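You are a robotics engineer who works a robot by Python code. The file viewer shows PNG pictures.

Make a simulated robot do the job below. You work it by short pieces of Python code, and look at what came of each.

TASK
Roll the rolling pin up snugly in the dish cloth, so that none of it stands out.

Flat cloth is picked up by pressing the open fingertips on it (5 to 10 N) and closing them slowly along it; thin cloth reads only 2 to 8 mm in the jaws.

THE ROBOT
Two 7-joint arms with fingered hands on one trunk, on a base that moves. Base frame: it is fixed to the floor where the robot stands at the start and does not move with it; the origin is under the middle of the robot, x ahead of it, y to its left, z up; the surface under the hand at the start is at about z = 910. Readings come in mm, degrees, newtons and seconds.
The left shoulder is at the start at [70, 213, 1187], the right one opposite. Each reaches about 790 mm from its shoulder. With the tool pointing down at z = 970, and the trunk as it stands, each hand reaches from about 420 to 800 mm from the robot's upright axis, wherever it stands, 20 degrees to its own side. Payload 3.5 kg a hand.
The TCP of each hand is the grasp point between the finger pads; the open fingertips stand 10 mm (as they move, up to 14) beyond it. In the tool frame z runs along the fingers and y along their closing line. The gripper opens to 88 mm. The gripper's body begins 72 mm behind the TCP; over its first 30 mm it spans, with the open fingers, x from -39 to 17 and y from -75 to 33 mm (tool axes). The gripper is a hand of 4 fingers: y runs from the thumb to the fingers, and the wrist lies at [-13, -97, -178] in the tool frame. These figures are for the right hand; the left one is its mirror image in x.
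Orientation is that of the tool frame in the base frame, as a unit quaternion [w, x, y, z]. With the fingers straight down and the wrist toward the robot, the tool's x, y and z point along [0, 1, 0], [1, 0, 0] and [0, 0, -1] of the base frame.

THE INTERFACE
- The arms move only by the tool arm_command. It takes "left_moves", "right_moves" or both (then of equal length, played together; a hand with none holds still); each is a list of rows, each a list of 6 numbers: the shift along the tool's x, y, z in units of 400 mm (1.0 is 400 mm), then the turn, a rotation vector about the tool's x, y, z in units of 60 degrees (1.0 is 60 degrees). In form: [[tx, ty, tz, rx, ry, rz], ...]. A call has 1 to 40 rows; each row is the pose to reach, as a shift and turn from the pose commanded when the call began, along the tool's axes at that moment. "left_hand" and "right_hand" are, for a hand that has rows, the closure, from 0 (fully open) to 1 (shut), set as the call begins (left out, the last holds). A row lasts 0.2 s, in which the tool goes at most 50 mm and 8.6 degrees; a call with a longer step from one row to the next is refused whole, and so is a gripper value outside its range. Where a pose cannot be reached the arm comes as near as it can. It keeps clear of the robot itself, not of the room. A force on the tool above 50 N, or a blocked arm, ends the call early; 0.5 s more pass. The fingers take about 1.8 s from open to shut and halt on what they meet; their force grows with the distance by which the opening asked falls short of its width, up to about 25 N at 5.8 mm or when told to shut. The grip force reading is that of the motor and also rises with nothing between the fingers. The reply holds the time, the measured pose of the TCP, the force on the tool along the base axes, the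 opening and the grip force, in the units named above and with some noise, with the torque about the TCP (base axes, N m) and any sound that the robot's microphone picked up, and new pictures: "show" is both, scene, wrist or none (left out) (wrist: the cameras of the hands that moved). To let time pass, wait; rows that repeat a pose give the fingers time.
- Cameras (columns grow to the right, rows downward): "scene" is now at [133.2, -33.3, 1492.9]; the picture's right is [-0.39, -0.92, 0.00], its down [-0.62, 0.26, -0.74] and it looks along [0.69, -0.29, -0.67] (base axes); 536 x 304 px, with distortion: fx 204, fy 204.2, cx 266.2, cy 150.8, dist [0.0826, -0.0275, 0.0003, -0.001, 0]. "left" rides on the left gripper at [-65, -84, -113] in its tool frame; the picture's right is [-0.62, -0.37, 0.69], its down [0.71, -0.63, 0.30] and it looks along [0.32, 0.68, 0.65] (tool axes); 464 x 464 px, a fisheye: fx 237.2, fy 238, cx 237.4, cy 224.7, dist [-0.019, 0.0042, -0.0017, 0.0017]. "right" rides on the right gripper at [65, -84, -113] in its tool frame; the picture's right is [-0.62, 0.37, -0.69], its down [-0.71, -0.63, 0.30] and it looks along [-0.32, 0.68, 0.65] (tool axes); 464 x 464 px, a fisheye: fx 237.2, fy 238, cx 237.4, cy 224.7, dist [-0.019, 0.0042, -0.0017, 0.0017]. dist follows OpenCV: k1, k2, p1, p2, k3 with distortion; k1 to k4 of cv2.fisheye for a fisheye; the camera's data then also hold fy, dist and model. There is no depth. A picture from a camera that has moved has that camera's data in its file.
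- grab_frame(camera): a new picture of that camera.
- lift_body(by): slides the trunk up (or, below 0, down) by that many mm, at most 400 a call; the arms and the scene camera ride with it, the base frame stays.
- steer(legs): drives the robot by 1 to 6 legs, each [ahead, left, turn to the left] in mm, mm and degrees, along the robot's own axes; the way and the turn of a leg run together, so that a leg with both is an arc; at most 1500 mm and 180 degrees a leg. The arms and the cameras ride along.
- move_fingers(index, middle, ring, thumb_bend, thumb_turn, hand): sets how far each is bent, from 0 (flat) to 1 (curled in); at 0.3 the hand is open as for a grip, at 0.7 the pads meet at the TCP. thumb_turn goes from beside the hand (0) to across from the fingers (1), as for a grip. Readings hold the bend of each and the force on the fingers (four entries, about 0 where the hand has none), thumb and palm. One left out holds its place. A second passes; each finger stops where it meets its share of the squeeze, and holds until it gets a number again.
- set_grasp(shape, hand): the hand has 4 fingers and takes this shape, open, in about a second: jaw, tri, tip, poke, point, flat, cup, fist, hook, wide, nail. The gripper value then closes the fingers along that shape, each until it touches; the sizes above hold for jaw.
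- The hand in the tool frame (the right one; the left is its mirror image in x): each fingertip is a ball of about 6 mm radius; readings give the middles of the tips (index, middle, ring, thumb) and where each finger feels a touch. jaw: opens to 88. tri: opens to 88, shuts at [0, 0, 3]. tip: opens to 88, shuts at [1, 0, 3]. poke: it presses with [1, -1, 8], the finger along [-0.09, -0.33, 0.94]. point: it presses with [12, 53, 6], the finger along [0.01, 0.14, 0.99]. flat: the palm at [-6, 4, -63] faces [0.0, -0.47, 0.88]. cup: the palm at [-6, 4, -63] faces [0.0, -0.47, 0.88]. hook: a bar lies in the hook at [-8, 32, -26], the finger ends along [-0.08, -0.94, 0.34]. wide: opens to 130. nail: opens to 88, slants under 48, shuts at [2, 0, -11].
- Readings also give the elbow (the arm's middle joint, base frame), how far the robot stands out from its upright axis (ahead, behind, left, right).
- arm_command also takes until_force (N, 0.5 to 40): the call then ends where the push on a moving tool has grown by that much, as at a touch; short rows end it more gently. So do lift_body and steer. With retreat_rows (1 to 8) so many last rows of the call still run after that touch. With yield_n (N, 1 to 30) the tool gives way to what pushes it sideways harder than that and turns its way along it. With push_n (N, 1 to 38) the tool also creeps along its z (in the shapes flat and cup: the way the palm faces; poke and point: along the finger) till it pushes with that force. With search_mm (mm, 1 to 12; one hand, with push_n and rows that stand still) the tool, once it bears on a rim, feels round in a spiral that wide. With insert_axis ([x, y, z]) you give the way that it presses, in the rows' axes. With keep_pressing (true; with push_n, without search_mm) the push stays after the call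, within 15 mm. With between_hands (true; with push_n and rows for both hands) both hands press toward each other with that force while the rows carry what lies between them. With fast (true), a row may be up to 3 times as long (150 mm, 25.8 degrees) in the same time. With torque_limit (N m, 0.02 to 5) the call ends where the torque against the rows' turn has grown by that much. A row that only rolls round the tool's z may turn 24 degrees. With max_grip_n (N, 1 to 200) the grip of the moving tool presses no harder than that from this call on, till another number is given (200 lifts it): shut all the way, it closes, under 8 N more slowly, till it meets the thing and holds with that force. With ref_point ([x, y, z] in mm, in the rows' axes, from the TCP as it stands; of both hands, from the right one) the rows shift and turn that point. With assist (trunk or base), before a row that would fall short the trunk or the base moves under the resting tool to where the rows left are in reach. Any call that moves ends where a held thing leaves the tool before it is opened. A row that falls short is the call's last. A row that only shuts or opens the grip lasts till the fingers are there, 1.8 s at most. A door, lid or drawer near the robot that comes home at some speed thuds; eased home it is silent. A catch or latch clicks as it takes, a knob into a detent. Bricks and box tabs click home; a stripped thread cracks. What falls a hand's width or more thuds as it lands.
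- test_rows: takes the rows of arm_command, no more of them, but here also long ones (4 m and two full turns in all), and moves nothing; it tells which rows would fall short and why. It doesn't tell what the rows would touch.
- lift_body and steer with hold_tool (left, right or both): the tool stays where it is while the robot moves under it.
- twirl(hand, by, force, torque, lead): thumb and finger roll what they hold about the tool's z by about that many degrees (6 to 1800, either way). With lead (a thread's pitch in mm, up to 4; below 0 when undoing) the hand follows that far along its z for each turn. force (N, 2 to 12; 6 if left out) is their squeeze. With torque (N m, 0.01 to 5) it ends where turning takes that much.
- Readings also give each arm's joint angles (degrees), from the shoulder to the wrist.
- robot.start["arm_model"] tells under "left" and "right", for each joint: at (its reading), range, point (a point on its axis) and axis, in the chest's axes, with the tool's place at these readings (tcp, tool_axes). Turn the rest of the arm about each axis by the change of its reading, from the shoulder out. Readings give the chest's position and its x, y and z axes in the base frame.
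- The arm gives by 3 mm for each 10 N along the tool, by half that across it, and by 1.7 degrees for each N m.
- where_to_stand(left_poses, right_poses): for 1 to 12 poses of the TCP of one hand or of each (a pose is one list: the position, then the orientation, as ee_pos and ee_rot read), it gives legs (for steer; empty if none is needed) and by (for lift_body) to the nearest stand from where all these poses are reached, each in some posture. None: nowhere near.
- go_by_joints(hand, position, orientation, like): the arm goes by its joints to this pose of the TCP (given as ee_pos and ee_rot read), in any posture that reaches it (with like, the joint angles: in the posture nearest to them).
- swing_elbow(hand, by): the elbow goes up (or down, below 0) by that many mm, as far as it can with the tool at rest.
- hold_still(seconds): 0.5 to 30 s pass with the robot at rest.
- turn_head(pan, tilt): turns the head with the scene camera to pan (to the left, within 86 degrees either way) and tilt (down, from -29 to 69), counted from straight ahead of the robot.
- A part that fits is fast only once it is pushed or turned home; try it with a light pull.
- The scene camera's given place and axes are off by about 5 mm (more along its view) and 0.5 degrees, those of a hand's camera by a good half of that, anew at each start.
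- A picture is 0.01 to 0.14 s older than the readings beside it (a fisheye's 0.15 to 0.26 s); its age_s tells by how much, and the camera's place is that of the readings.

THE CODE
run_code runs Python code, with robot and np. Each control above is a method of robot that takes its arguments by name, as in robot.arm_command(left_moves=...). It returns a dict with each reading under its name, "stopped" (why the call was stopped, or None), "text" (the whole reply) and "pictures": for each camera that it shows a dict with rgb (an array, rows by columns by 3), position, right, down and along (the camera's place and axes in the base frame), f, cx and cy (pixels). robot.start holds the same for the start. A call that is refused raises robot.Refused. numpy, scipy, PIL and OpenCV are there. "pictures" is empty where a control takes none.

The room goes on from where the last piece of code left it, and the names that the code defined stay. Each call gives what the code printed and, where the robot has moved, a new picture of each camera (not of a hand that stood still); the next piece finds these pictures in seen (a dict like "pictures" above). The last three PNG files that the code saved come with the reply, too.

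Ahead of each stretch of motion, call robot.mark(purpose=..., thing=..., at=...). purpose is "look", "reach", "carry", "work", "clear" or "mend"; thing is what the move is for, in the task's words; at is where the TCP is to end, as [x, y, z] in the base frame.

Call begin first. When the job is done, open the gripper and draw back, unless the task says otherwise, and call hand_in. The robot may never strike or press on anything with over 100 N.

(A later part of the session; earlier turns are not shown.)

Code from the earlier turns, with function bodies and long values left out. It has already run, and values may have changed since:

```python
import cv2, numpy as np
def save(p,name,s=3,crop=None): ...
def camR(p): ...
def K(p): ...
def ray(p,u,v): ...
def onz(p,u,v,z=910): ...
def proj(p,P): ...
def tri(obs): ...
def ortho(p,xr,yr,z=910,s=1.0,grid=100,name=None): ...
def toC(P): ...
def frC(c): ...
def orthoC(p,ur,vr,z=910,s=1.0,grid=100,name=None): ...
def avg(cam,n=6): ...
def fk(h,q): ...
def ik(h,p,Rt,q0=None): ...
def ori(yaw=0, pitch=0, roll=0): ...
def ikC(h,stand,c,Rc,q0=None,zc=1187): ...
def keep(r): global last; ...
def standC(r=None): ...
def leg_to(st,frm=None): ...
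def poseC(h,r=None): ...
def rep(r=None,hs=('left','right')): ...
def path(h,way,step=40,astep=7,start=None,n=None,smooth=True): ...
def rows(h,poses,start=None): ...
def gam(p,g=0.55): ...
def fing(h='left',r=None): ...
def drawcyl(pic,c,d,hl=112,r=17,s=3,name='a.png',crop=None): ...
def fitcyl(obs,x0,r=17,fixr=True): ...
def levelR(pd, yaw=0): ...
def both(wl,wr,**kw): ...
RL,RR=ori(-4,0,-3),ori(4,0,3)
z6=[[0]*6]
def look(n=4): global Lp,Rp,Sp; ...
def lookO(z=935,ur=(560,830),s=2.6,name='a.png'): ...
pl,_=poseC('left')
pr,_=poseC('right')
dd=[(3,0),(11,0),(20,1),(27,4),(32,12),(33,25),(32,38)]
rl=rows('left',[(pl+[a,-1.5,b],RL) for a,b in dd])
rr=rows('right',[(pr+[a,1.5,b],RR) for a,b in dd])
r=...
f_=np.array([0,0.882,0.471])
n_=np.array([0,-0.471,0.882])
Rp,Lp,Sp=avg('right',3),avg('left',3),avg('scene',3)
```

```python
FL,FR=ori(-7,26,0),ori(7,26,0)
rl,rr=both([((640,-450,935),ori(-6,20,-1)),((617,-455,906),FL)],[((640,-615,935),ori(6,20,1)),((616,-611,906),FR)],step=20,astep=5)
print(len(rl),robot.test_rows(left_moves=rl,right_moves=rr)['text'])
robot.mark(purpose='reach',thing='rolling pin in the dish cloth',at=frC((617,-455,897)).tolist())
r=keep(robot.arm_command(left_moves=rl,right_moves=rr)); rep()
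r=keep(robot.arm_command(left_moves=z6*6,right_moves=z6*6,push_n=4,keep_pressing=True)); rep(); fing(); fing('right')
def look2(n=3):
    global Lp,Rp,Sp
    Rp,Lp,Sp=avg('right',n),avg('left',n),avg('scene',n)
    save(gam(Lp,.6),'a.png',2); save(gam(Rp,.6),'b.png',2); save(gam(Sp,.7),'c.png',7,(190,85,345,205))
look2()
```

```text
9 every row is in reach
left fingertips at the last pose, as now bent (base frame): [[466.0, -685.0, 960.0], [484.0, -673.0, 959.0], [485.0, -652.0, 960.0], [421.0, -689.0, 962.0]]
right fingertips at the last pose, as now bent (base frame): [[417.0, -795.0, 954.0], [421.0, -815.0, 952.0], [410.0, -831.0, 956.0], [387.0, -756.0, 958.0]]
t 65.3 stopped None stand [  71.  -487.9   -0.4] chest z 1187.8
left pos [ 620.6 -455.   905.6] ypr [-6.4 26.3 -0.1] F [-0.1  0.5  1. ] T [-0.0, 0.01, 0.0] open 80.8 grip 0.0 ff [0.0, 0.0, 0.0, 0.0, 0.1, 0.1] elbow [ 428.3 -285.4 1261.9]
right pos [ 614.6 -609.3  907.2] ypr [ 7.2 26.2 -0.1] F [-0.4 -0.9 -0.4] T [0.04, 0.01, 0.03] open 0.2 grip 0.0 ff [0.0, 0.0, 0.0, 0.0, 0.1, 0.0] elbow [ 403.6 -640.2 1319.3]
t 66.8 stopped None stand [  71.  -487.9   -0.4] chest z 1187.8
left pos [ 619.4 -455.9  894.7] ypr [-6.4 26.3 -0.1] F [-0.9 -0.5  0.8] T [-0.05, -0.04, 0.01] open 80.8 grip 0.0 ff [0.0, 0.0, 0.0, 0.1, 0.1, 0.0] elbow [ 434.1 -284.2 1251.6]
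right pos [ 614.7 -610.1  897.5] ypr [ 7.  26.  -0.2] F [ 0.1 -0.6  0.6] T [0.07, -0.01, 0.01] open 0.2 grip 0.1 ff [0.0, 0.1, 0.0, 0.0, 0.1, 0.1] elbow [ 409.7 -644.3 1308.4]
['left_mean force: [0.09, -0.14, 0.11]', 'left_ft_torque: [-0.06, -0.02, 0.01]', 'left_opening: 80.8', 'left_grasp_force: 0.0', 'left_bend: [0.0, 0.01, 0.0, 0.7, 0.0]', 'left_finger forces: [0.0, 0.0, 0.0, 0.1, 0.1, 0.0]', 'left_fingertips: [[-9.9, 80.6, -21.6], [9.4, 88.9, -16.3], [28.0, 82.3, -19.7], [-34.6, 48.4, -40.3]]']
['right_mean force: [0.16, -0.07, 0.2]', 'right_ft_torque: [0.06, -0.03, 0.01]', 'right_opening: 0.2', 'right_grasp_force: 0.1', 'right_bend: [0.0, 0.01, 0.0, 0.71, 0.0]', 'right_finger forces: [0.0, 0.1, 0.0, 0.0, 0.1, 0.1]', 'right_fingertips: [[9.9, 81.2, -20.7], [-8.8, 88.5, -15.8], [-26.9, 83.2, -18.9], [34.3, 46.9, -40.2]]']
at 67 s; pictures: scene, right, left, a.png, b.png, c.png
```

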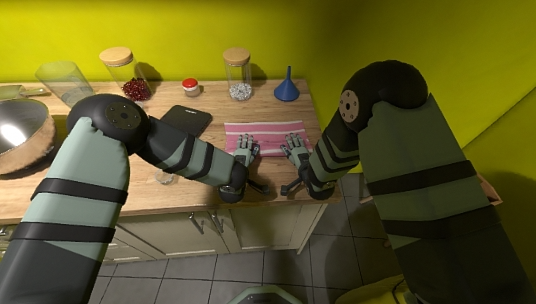

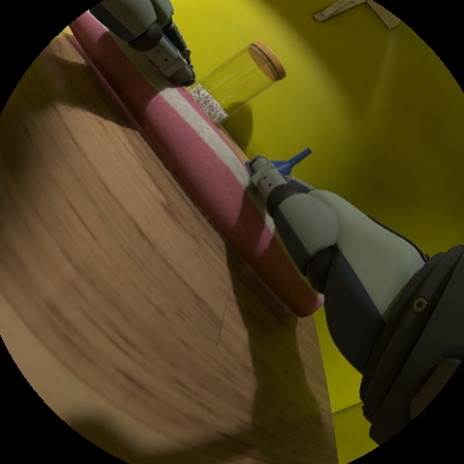

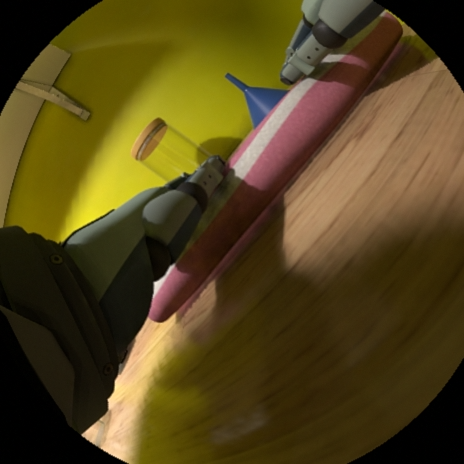

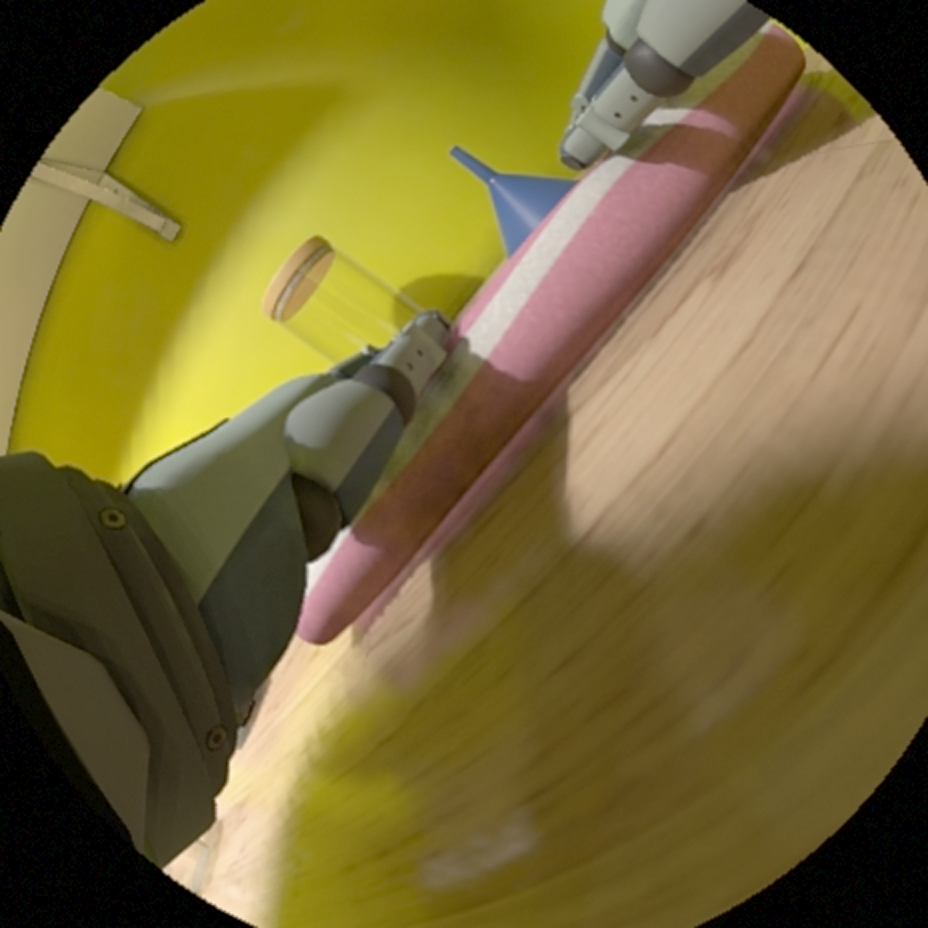

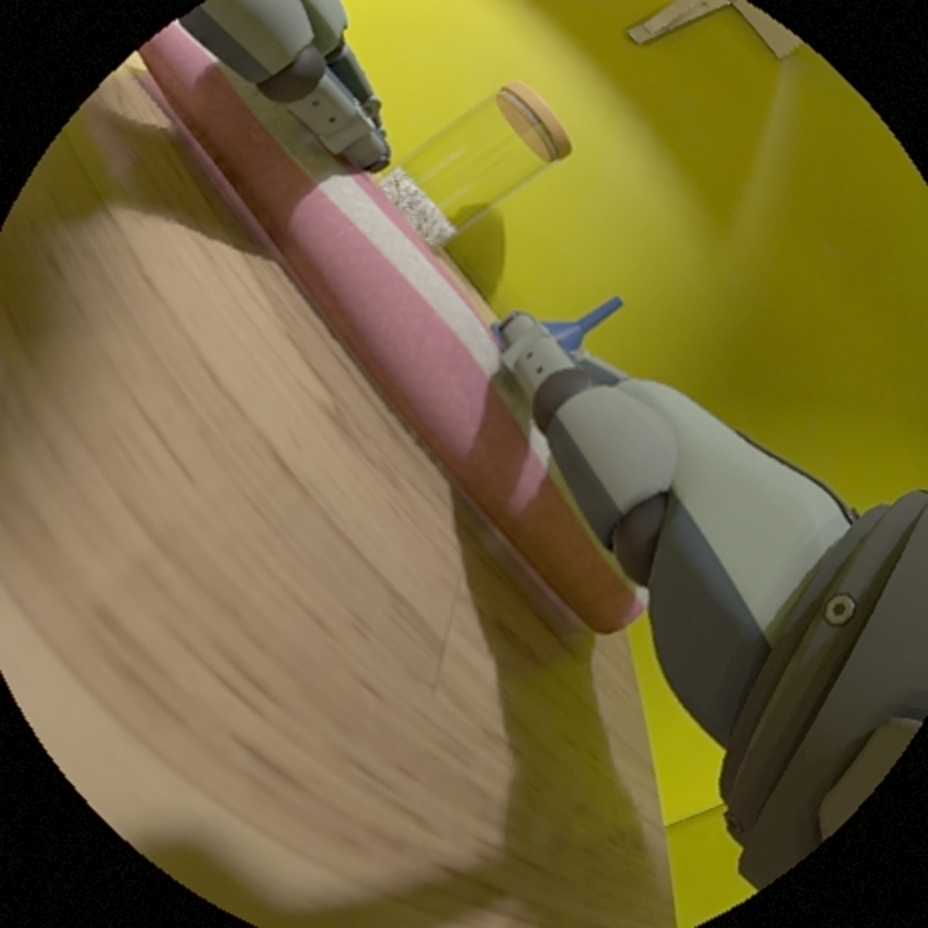

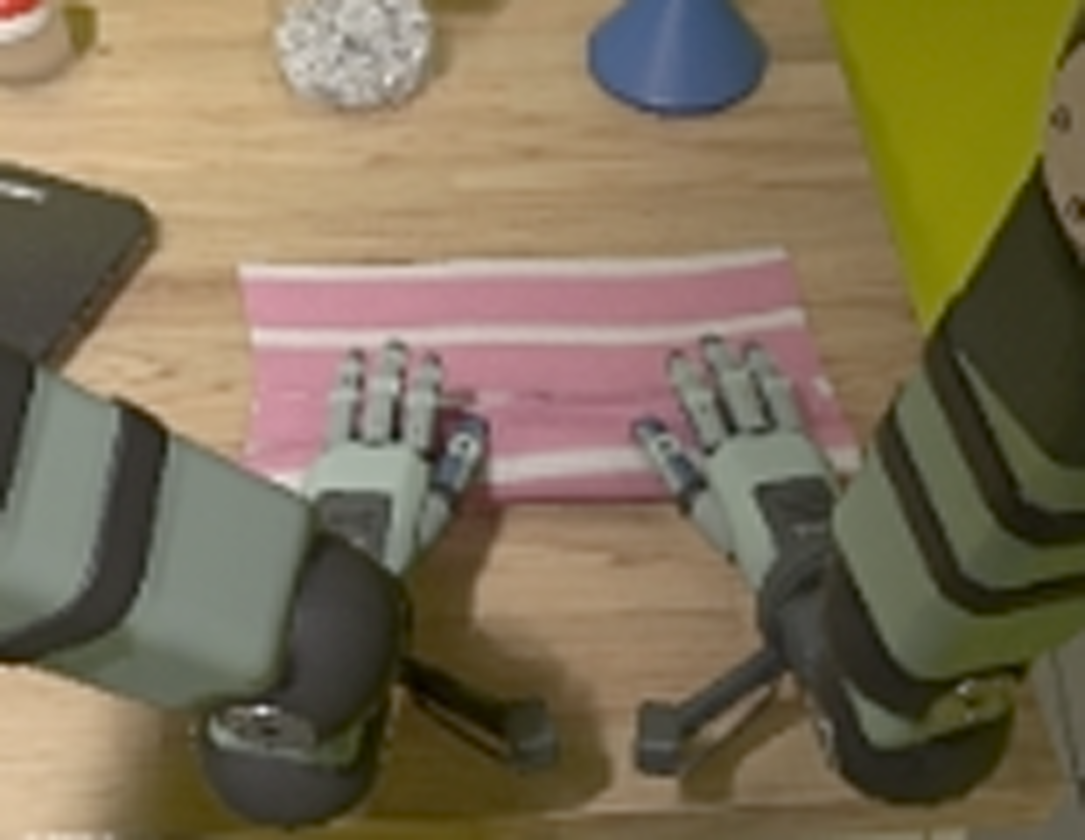

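```python
robot.mark(purpose='work',thing='rolling pin in the dish cloth',at=frC((537,-454,894)).tolist())
r=keep(robot.arm_command(left_moves=z6*5,right_moves=z6*5,push_n=4,keep_pressing=True)); rep(); fing(); fing('right')
def stroke(dl,dr,n,dzl=0,dzr=0,push=4,dv=-0.02,keepp=True):
    t=np.linspace(0,1,n+1)[1:]; t=0.6*t+0.4*(3*t*t-2*t**3)
    pl,Rl_=poseC('left'); pr,Rr_=poseC('right')
    rl=rows('left',[(pl+np.array([dl,dl*dv,dzl])*x,Rl_) for x in t]); rr=rows('right',[(pr+np.array([dr,dr*dv,dzr])*x,Rr_) for x in t])
    r=keep(robot.arm_command(left_moves=rl,right_moves=rr,push_n=push,keep_pressing=keepp)); rep()
    print('mean',r.get('left_mean force'),r.get('right_mean force')); return r
if min(r['left_force'][2],r['right_force'][2])>2:
    stroke(-76,-76,10,1.3,1.3); look2()
```

```text
t 68.3 stopped None stand [  71.  -487.9   -0.4] chest z 1187.2
left pos [ 619.2 -455.9  894.5] ypr [-6.2 26.5 -0.2] F [-0.7 -1.6  3.4] T [-0.15, -0.05, 0.02] open 80.8 grip 0.1 ff [0.0, 0.0, 0.0, 0.1, 0.0, 0.0] elbow [ 435.  -288.2 1252. ]
right pos [ 613.4 -609.5  895. ] ypr [ 6.9 26.5  0.3] F [-0.5  0.5  3.6] T [0.13, -0.09, 0.05] open 0.2 grip 0.0 ff [0.1, 0.0, 0.0, 0.0, 0.0, 0.0] elbow [ 409.9 -646.9 1302.2]
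['left_mean force: [0.13, 0.27, 3.11]', 'left_ft_torque: [-0.16, 0.01, 0.02]', 'left_opening: 80.8', 'left_grasp_force: 0.1', 'left_bend: [0.0, 0.01, 0.0, 0.32, 0.01]', 'left_finger forces: [0.0, 0.0, 0.0, 0.1, 0.0, 0.0]', 'left_fingertips: [[-9.9, 80.6, -21.6], [9.4, 88.9, -16.3], [28.0, 82.3, -19.7], [-34.6, 48.4, -40.3]]']
['right_mean force: [-0.31, -0.04, 2.2]', 'right_ft_torque: [0.09, -0.13, 0.05]', 'right_opening: 0.2', 'right_grasp_force: 0.0', 'right_bend: [0.0, 0.01, 0.0, 0.32, 0.01]', 'right_finger forces: [0.1, 0.0, 0.0, 0.0, 0.0, 0.0]', 'right_fingertips: [[9.9, 81.2, -20.7], [-8.8, 88.5, -15.8], [-26.9, 83.2, -18.9], [33.6, 48.2, -40.1]]']
t 70.9 stopped None stand [  71.  -487.9   -0.4] chest z 1186.3
left pos [ 541.3 -455.3  894. ] ypr [-5.8 26.6 -1.1] F [0.2 0.8 7.6] T [-0.01, -0.42, 0.02] open 0.0 grip 0.1 ff [1.1, 0.1, 0.1, 0.0, 0.0, 0.0] elbow [ 421.  -369.9 1237. ]
right pos [ 538.7 -609.1  894.1] ypr [ 7.  27.   0.2] F [-0.9 -0.5  2.7] T [0.04, -0.46, -0.03] open 0.2 grip 0.0 ff [0.0, 0.0, 0.1, 0.0, 0.1, 0.0] elbow [ 422.  -753.5 1261. ]
mean None None
at 72 s; pictures: scene, right, left, a.png, b.png, c.png
```

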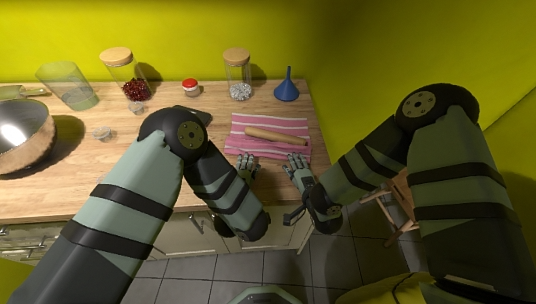

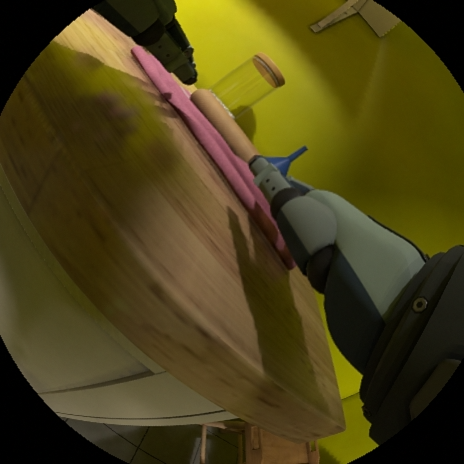

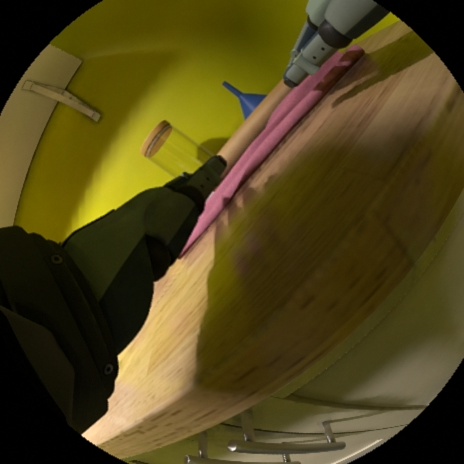

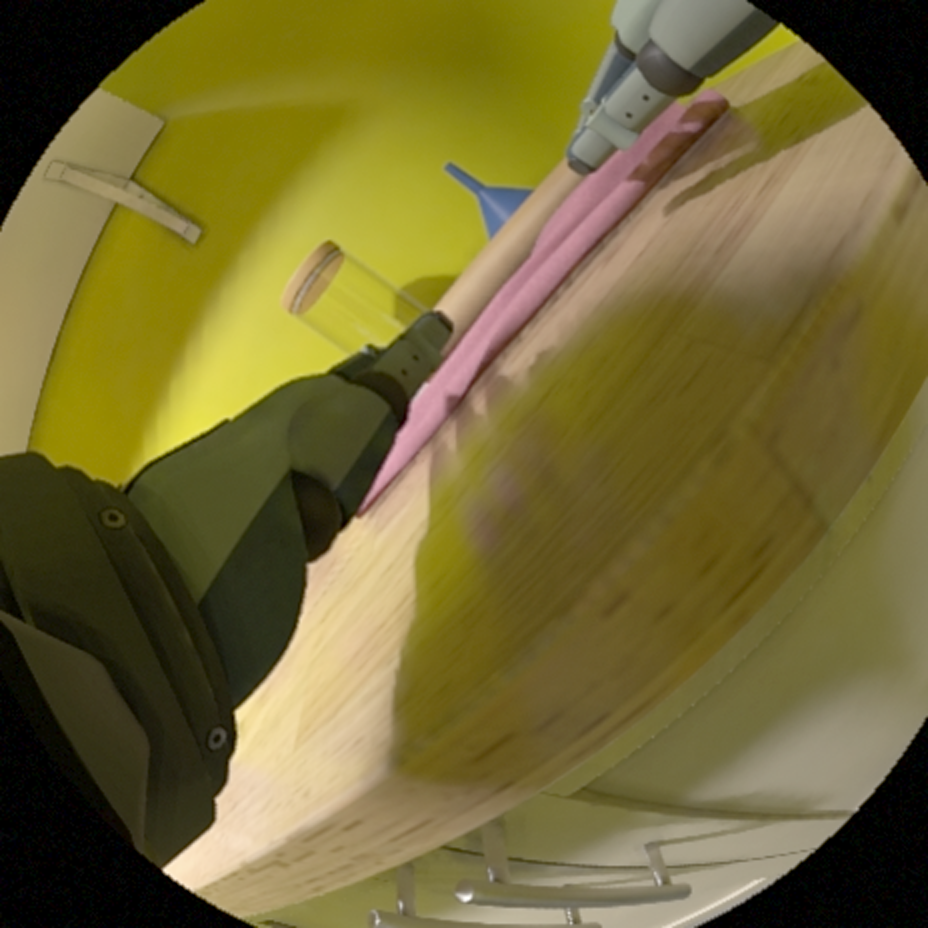

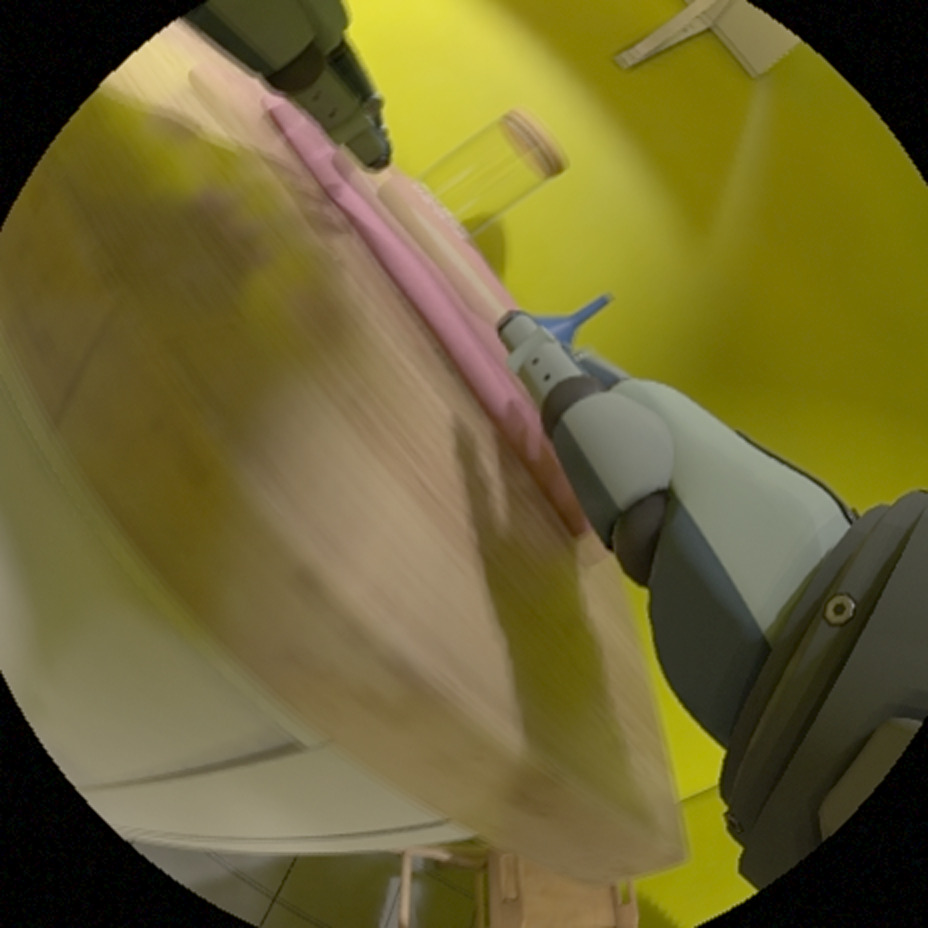

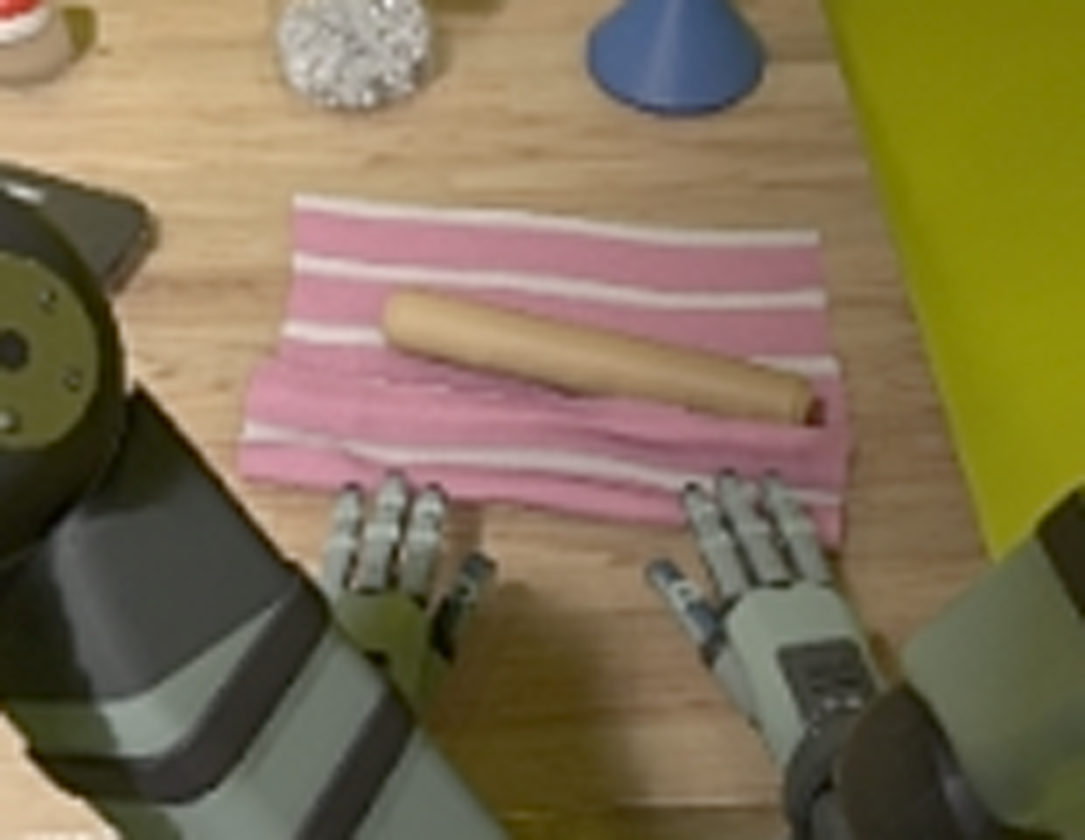

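```python
Rp,Lp,Sp=avg('right',4),avg('left',4),avg('scene',8)
print(toC(Lp['position']),toC(Rp['position']),toC(Sp['position']))
orthoC(gam(Sp,.7),(560,900),(-760,-330),z=912,s=3,grid=20,name='a.png')
orthoC(gam(Sp,.7),(560,900),(-760,-330),z=929,s=3,grid=20,name='b.png')
save(np.hstack([gam(Lp,.6)['rgb'][20:300,150:420],gam(Rp,.6)['rgb'][20:300,80:350]]),'c.png',3)
```

```text
[ 411.2 -502.3  954.6] [ 406.8 -560.3  953.5] [ 206.1 -490.3 1477.8]
at 72 s; pictures: a.png, b.png, c.png
```

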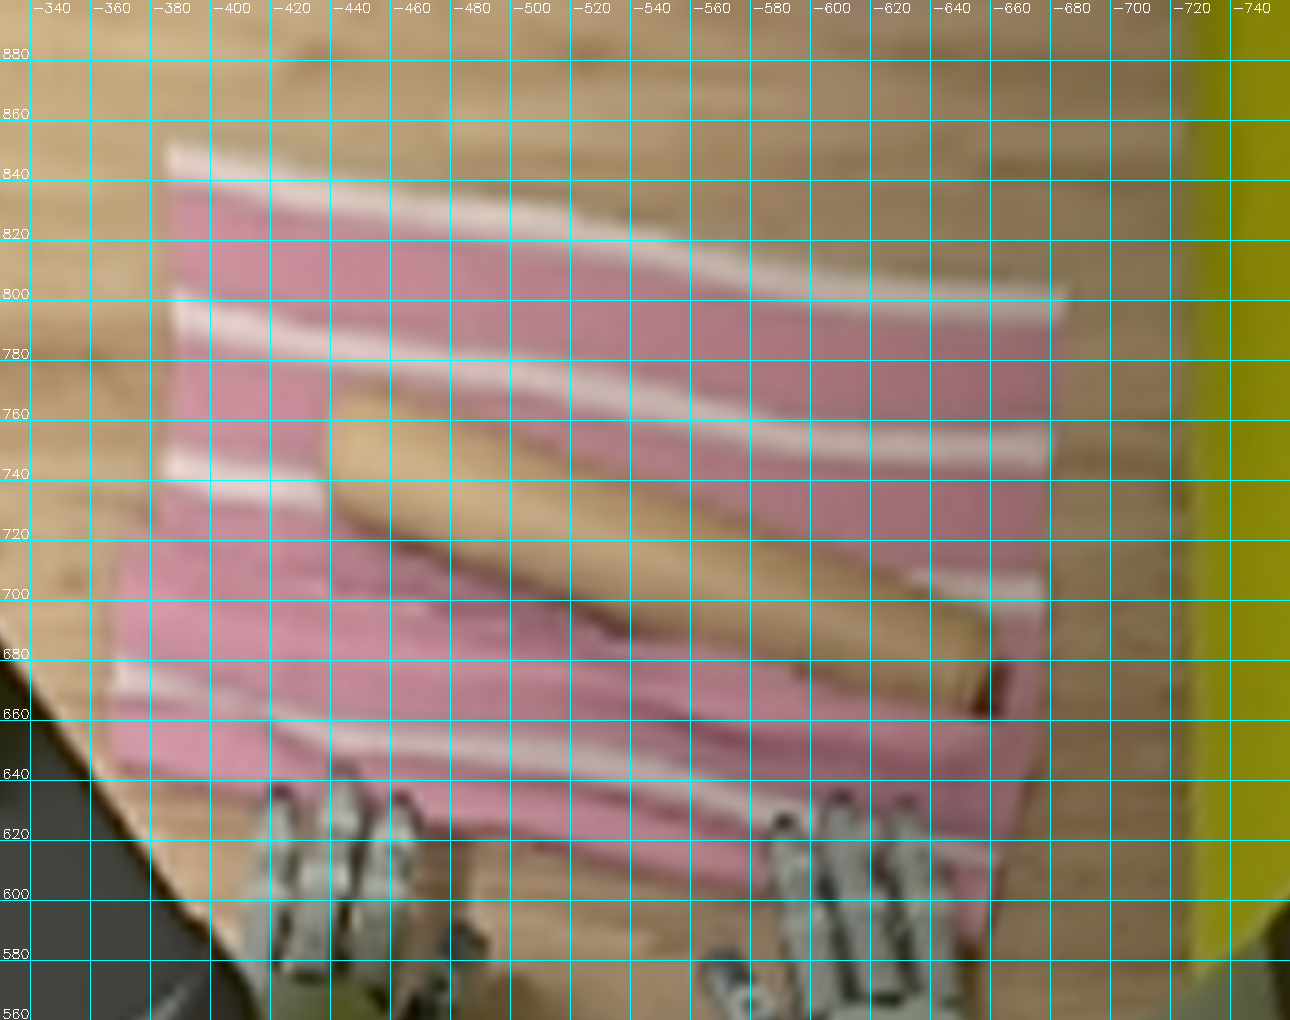

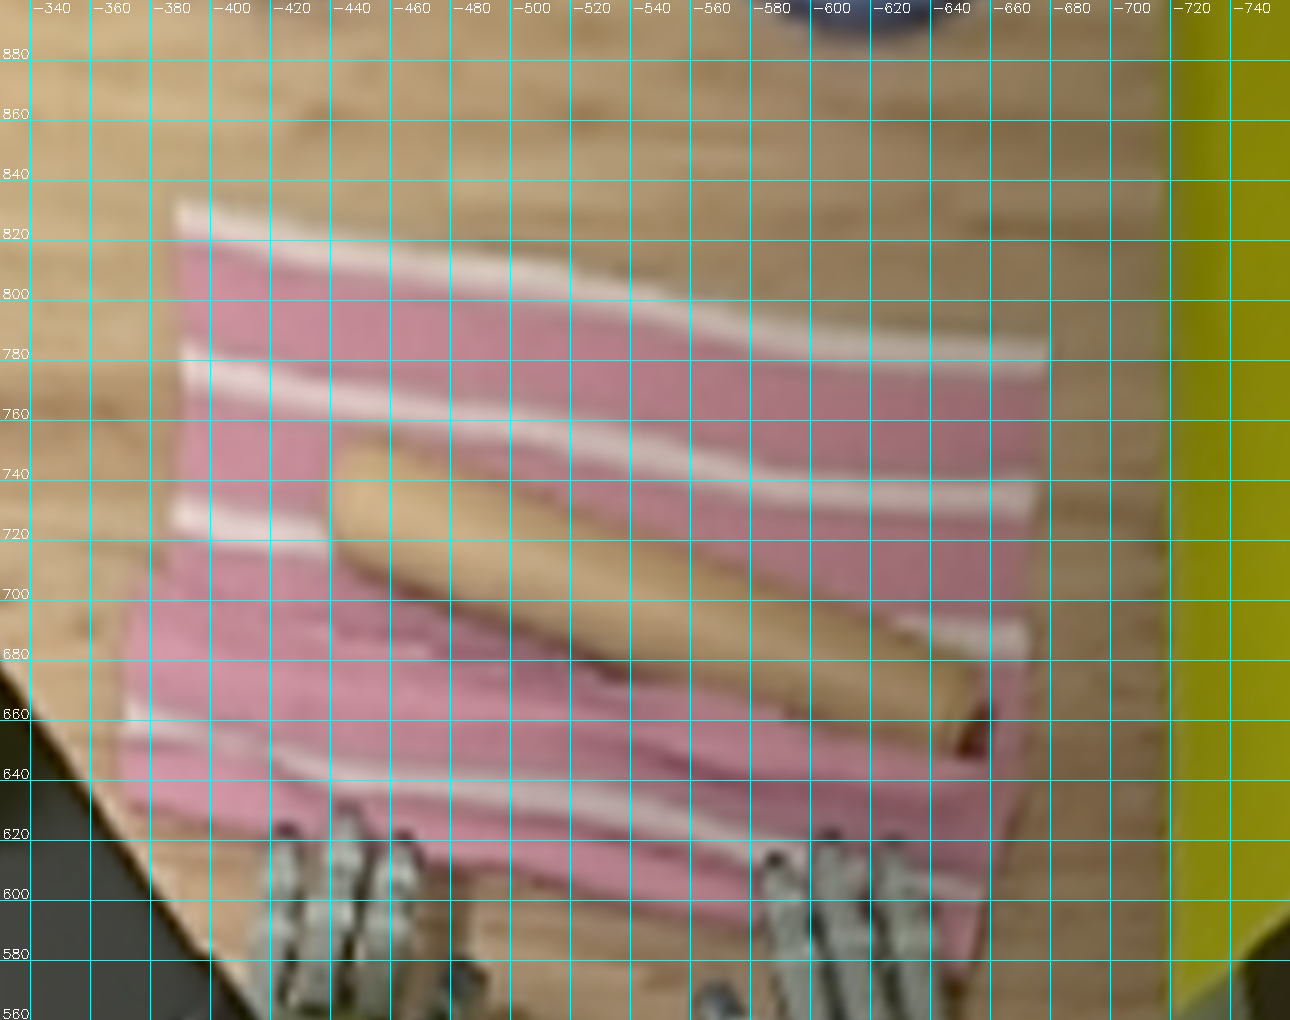

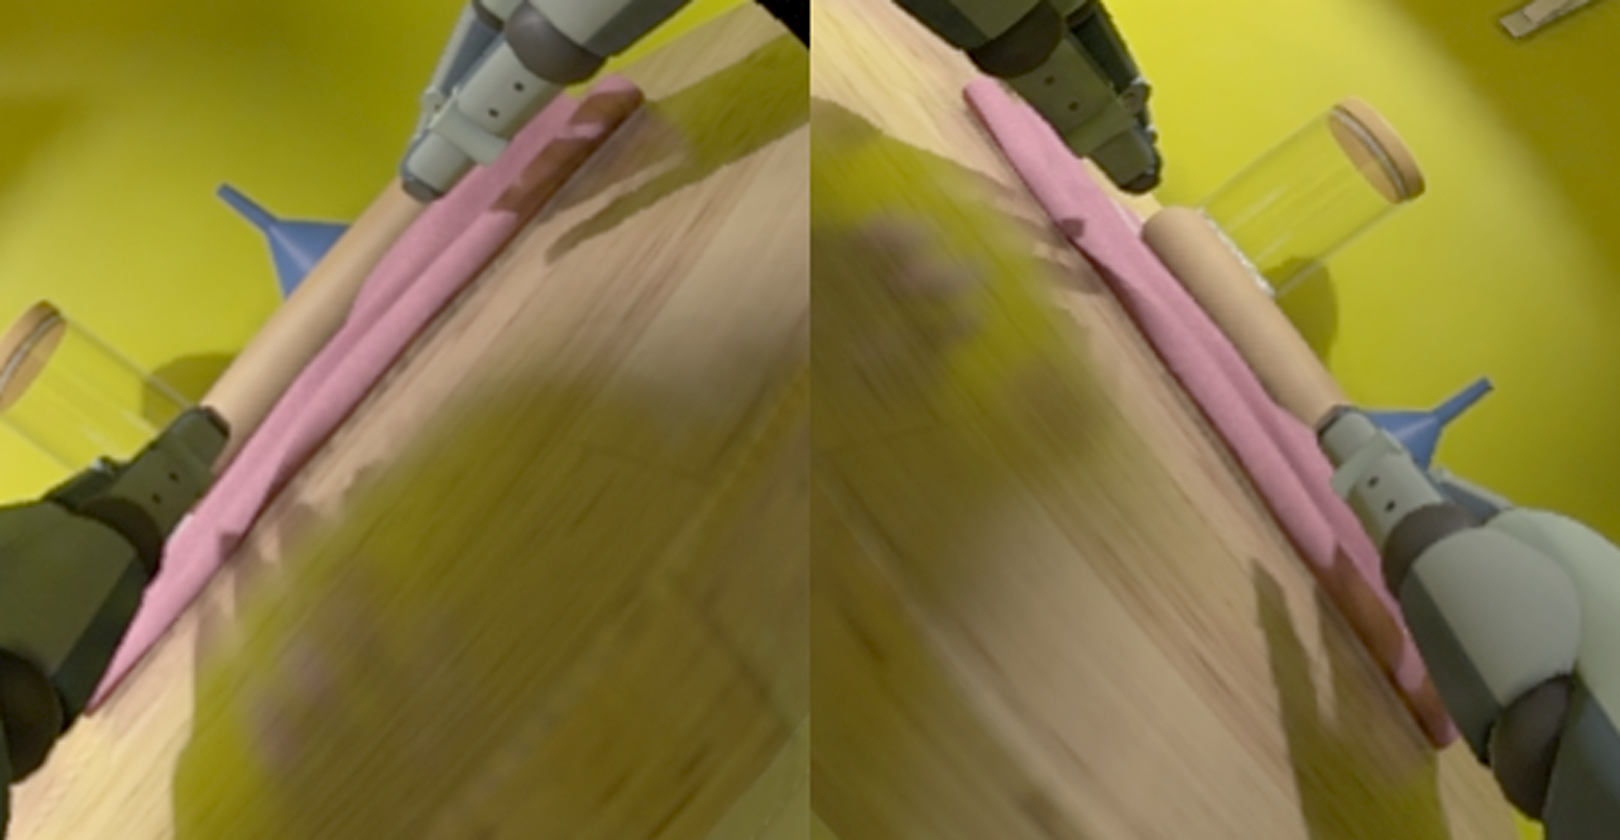

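```python
pl,Rl_=poseC('left'); pr,Rr_=poseC('right')
rl,rr=both([(pl+[8,3,35],ori(-6,20,-1)),((680,-420,1010),ori(-9,0,-3))],[(pr+[8,-3,35],ori(6,20,1)),((650,-630,1010),ori(-3,0,3))],step=30,astep=6)
print(len(rl),robot.test_rows(left_moves=rl,right_moves=rr)['text'])
robot.mark(purpose='mend',thing='dish cloth',at=frC((680,-420,1010)).tolist())
r=keep(robot.arm_command(left_moves=rl,right_moves=rr))
r=keep(robot.set_grasp(shape='jaw',hand='left')); r=keep(robot.set_grasp(shape='jaw',hand='right')); rep()
look()
```

```text
10 every row is in reach
left fingertips at the last pose, as now bent (base frame): [[552.0, -687.0, 1025.0], [567.0, -673.0, 1018.0], [570.0, -654.0, 1020.0], [511.0, -690.0, 1044.0]]
right fingertips at the last pose, as now bent (base frame): [[460.0, -845.0, 1023.0], [457.0, -864.0, 1014.0], [446.0, -879.0, 1020.0], [439.0, -810.0, 1042.0]]
t 76.2 stopped None stand [  71.  -487.9   -0.4] chest z 1185.6
left pos [ 682.4 -419.9 1004. ] ypr [-9.7 -0.2 -2. ] F [-0.1  0.4  0.7] T [-0.0, -0.02, -0.01] open 86.8 grip 0.0 ff [0.0, 0.1, 0.0, 0.1, 0.1, 0.1] elbow [ 398.6 -229.4 1330.4]
right pos [ 652.3 -627.7 1003.8] ypr [-3.1 -0.7  2.7] F [-0.1  0.4 -0.4] T [-0.01, 0.02, -0.02] open 84.0 grip 0.0 ff [0.1, 0.0, 0.1, 0.0, 0.0, 0.0] elbow [ 364.6 -747.9 1376.6]
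at 76 s; pictures: scene, right, left, a.png, b.png, c.png
```

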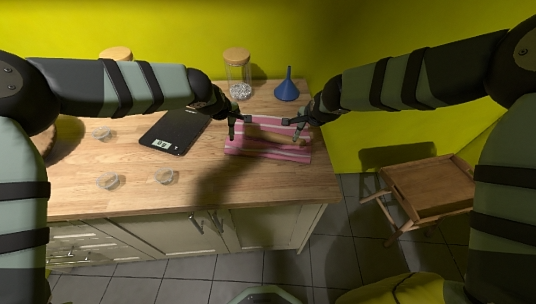

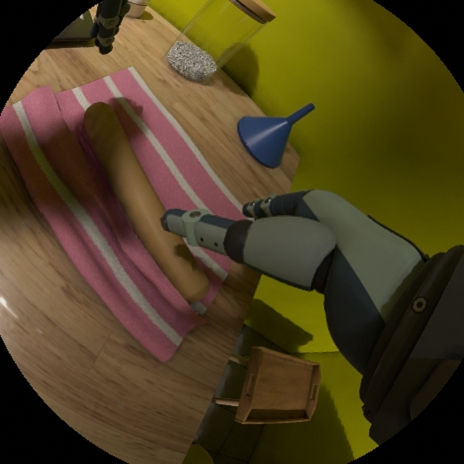

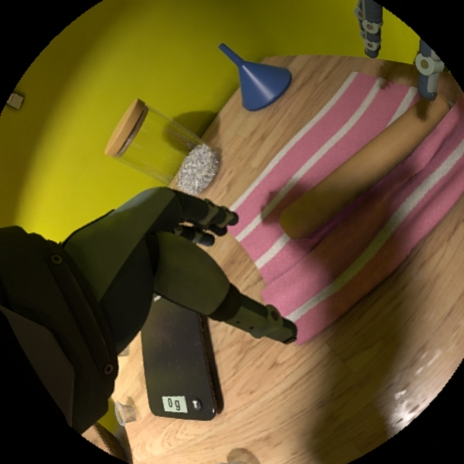

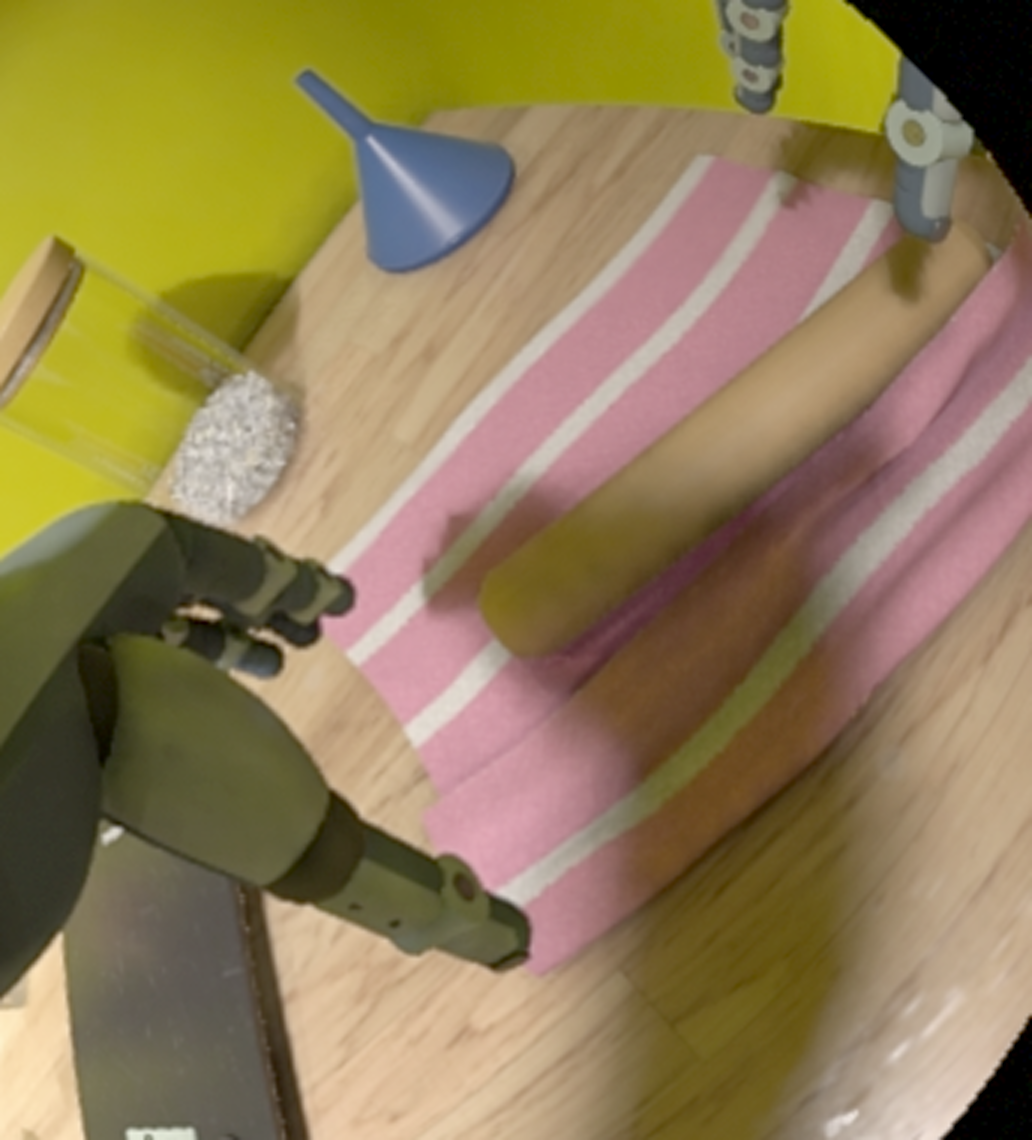

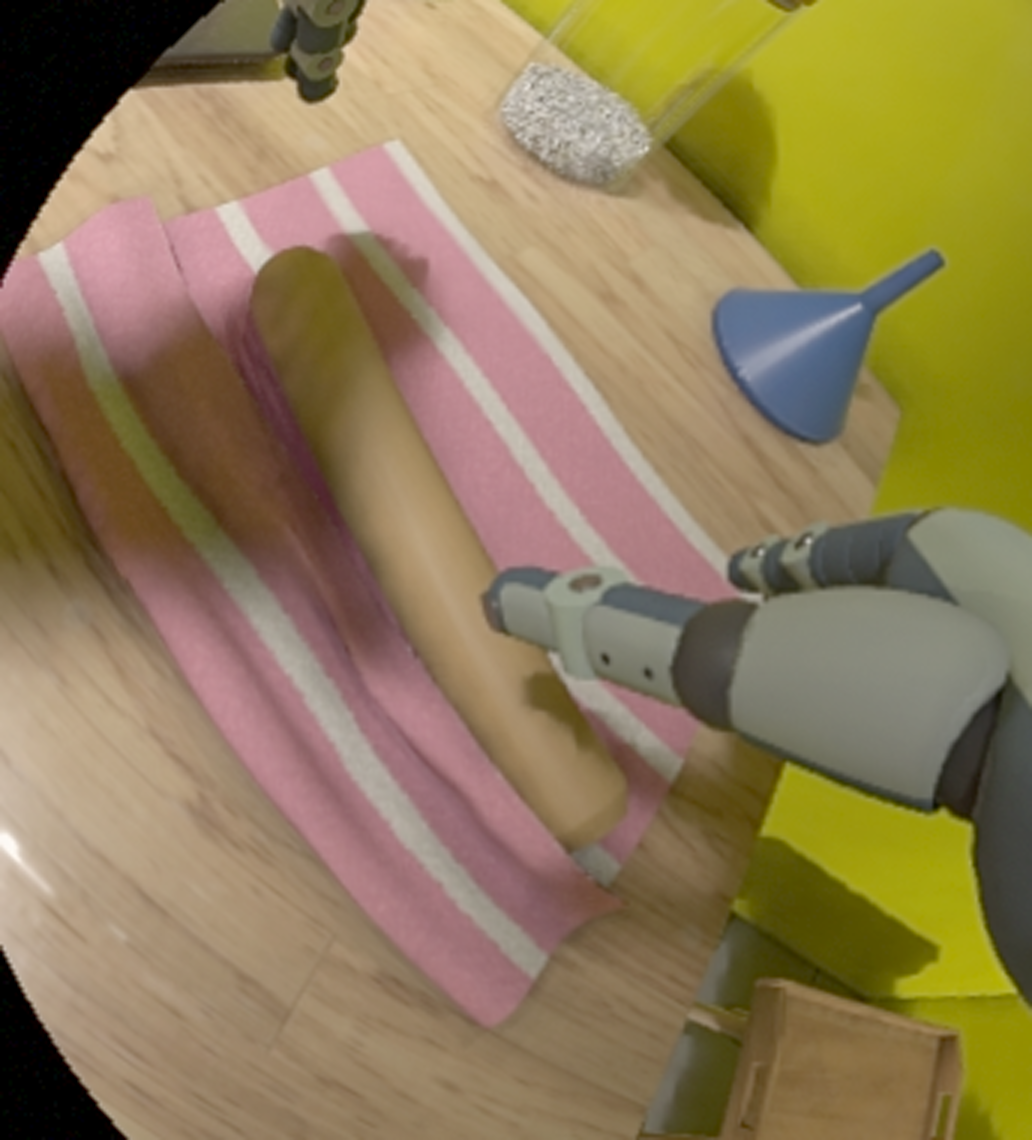

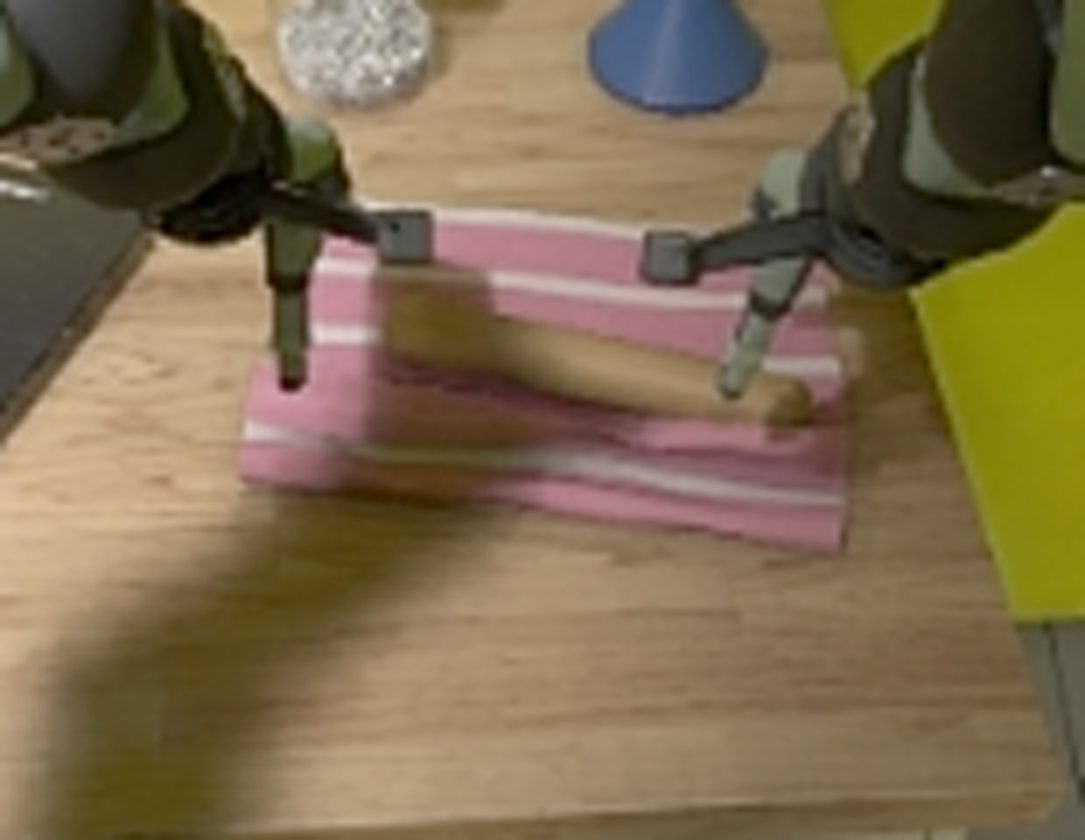

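```python
Rp,Lp=avg('right',10),avg('left',10)
print(toC(Lp['position']),toC(Rp['position']))
lookO(913,(570,790),3.0)
save(gam(Rp,.55),'b.png',6,(0,70,220,380))
```

```text
[ 588.9 -465.5 1118.9] [ 573.1 -564.9 1120.4]
at 76 s; pictures: a.png, b.png
```

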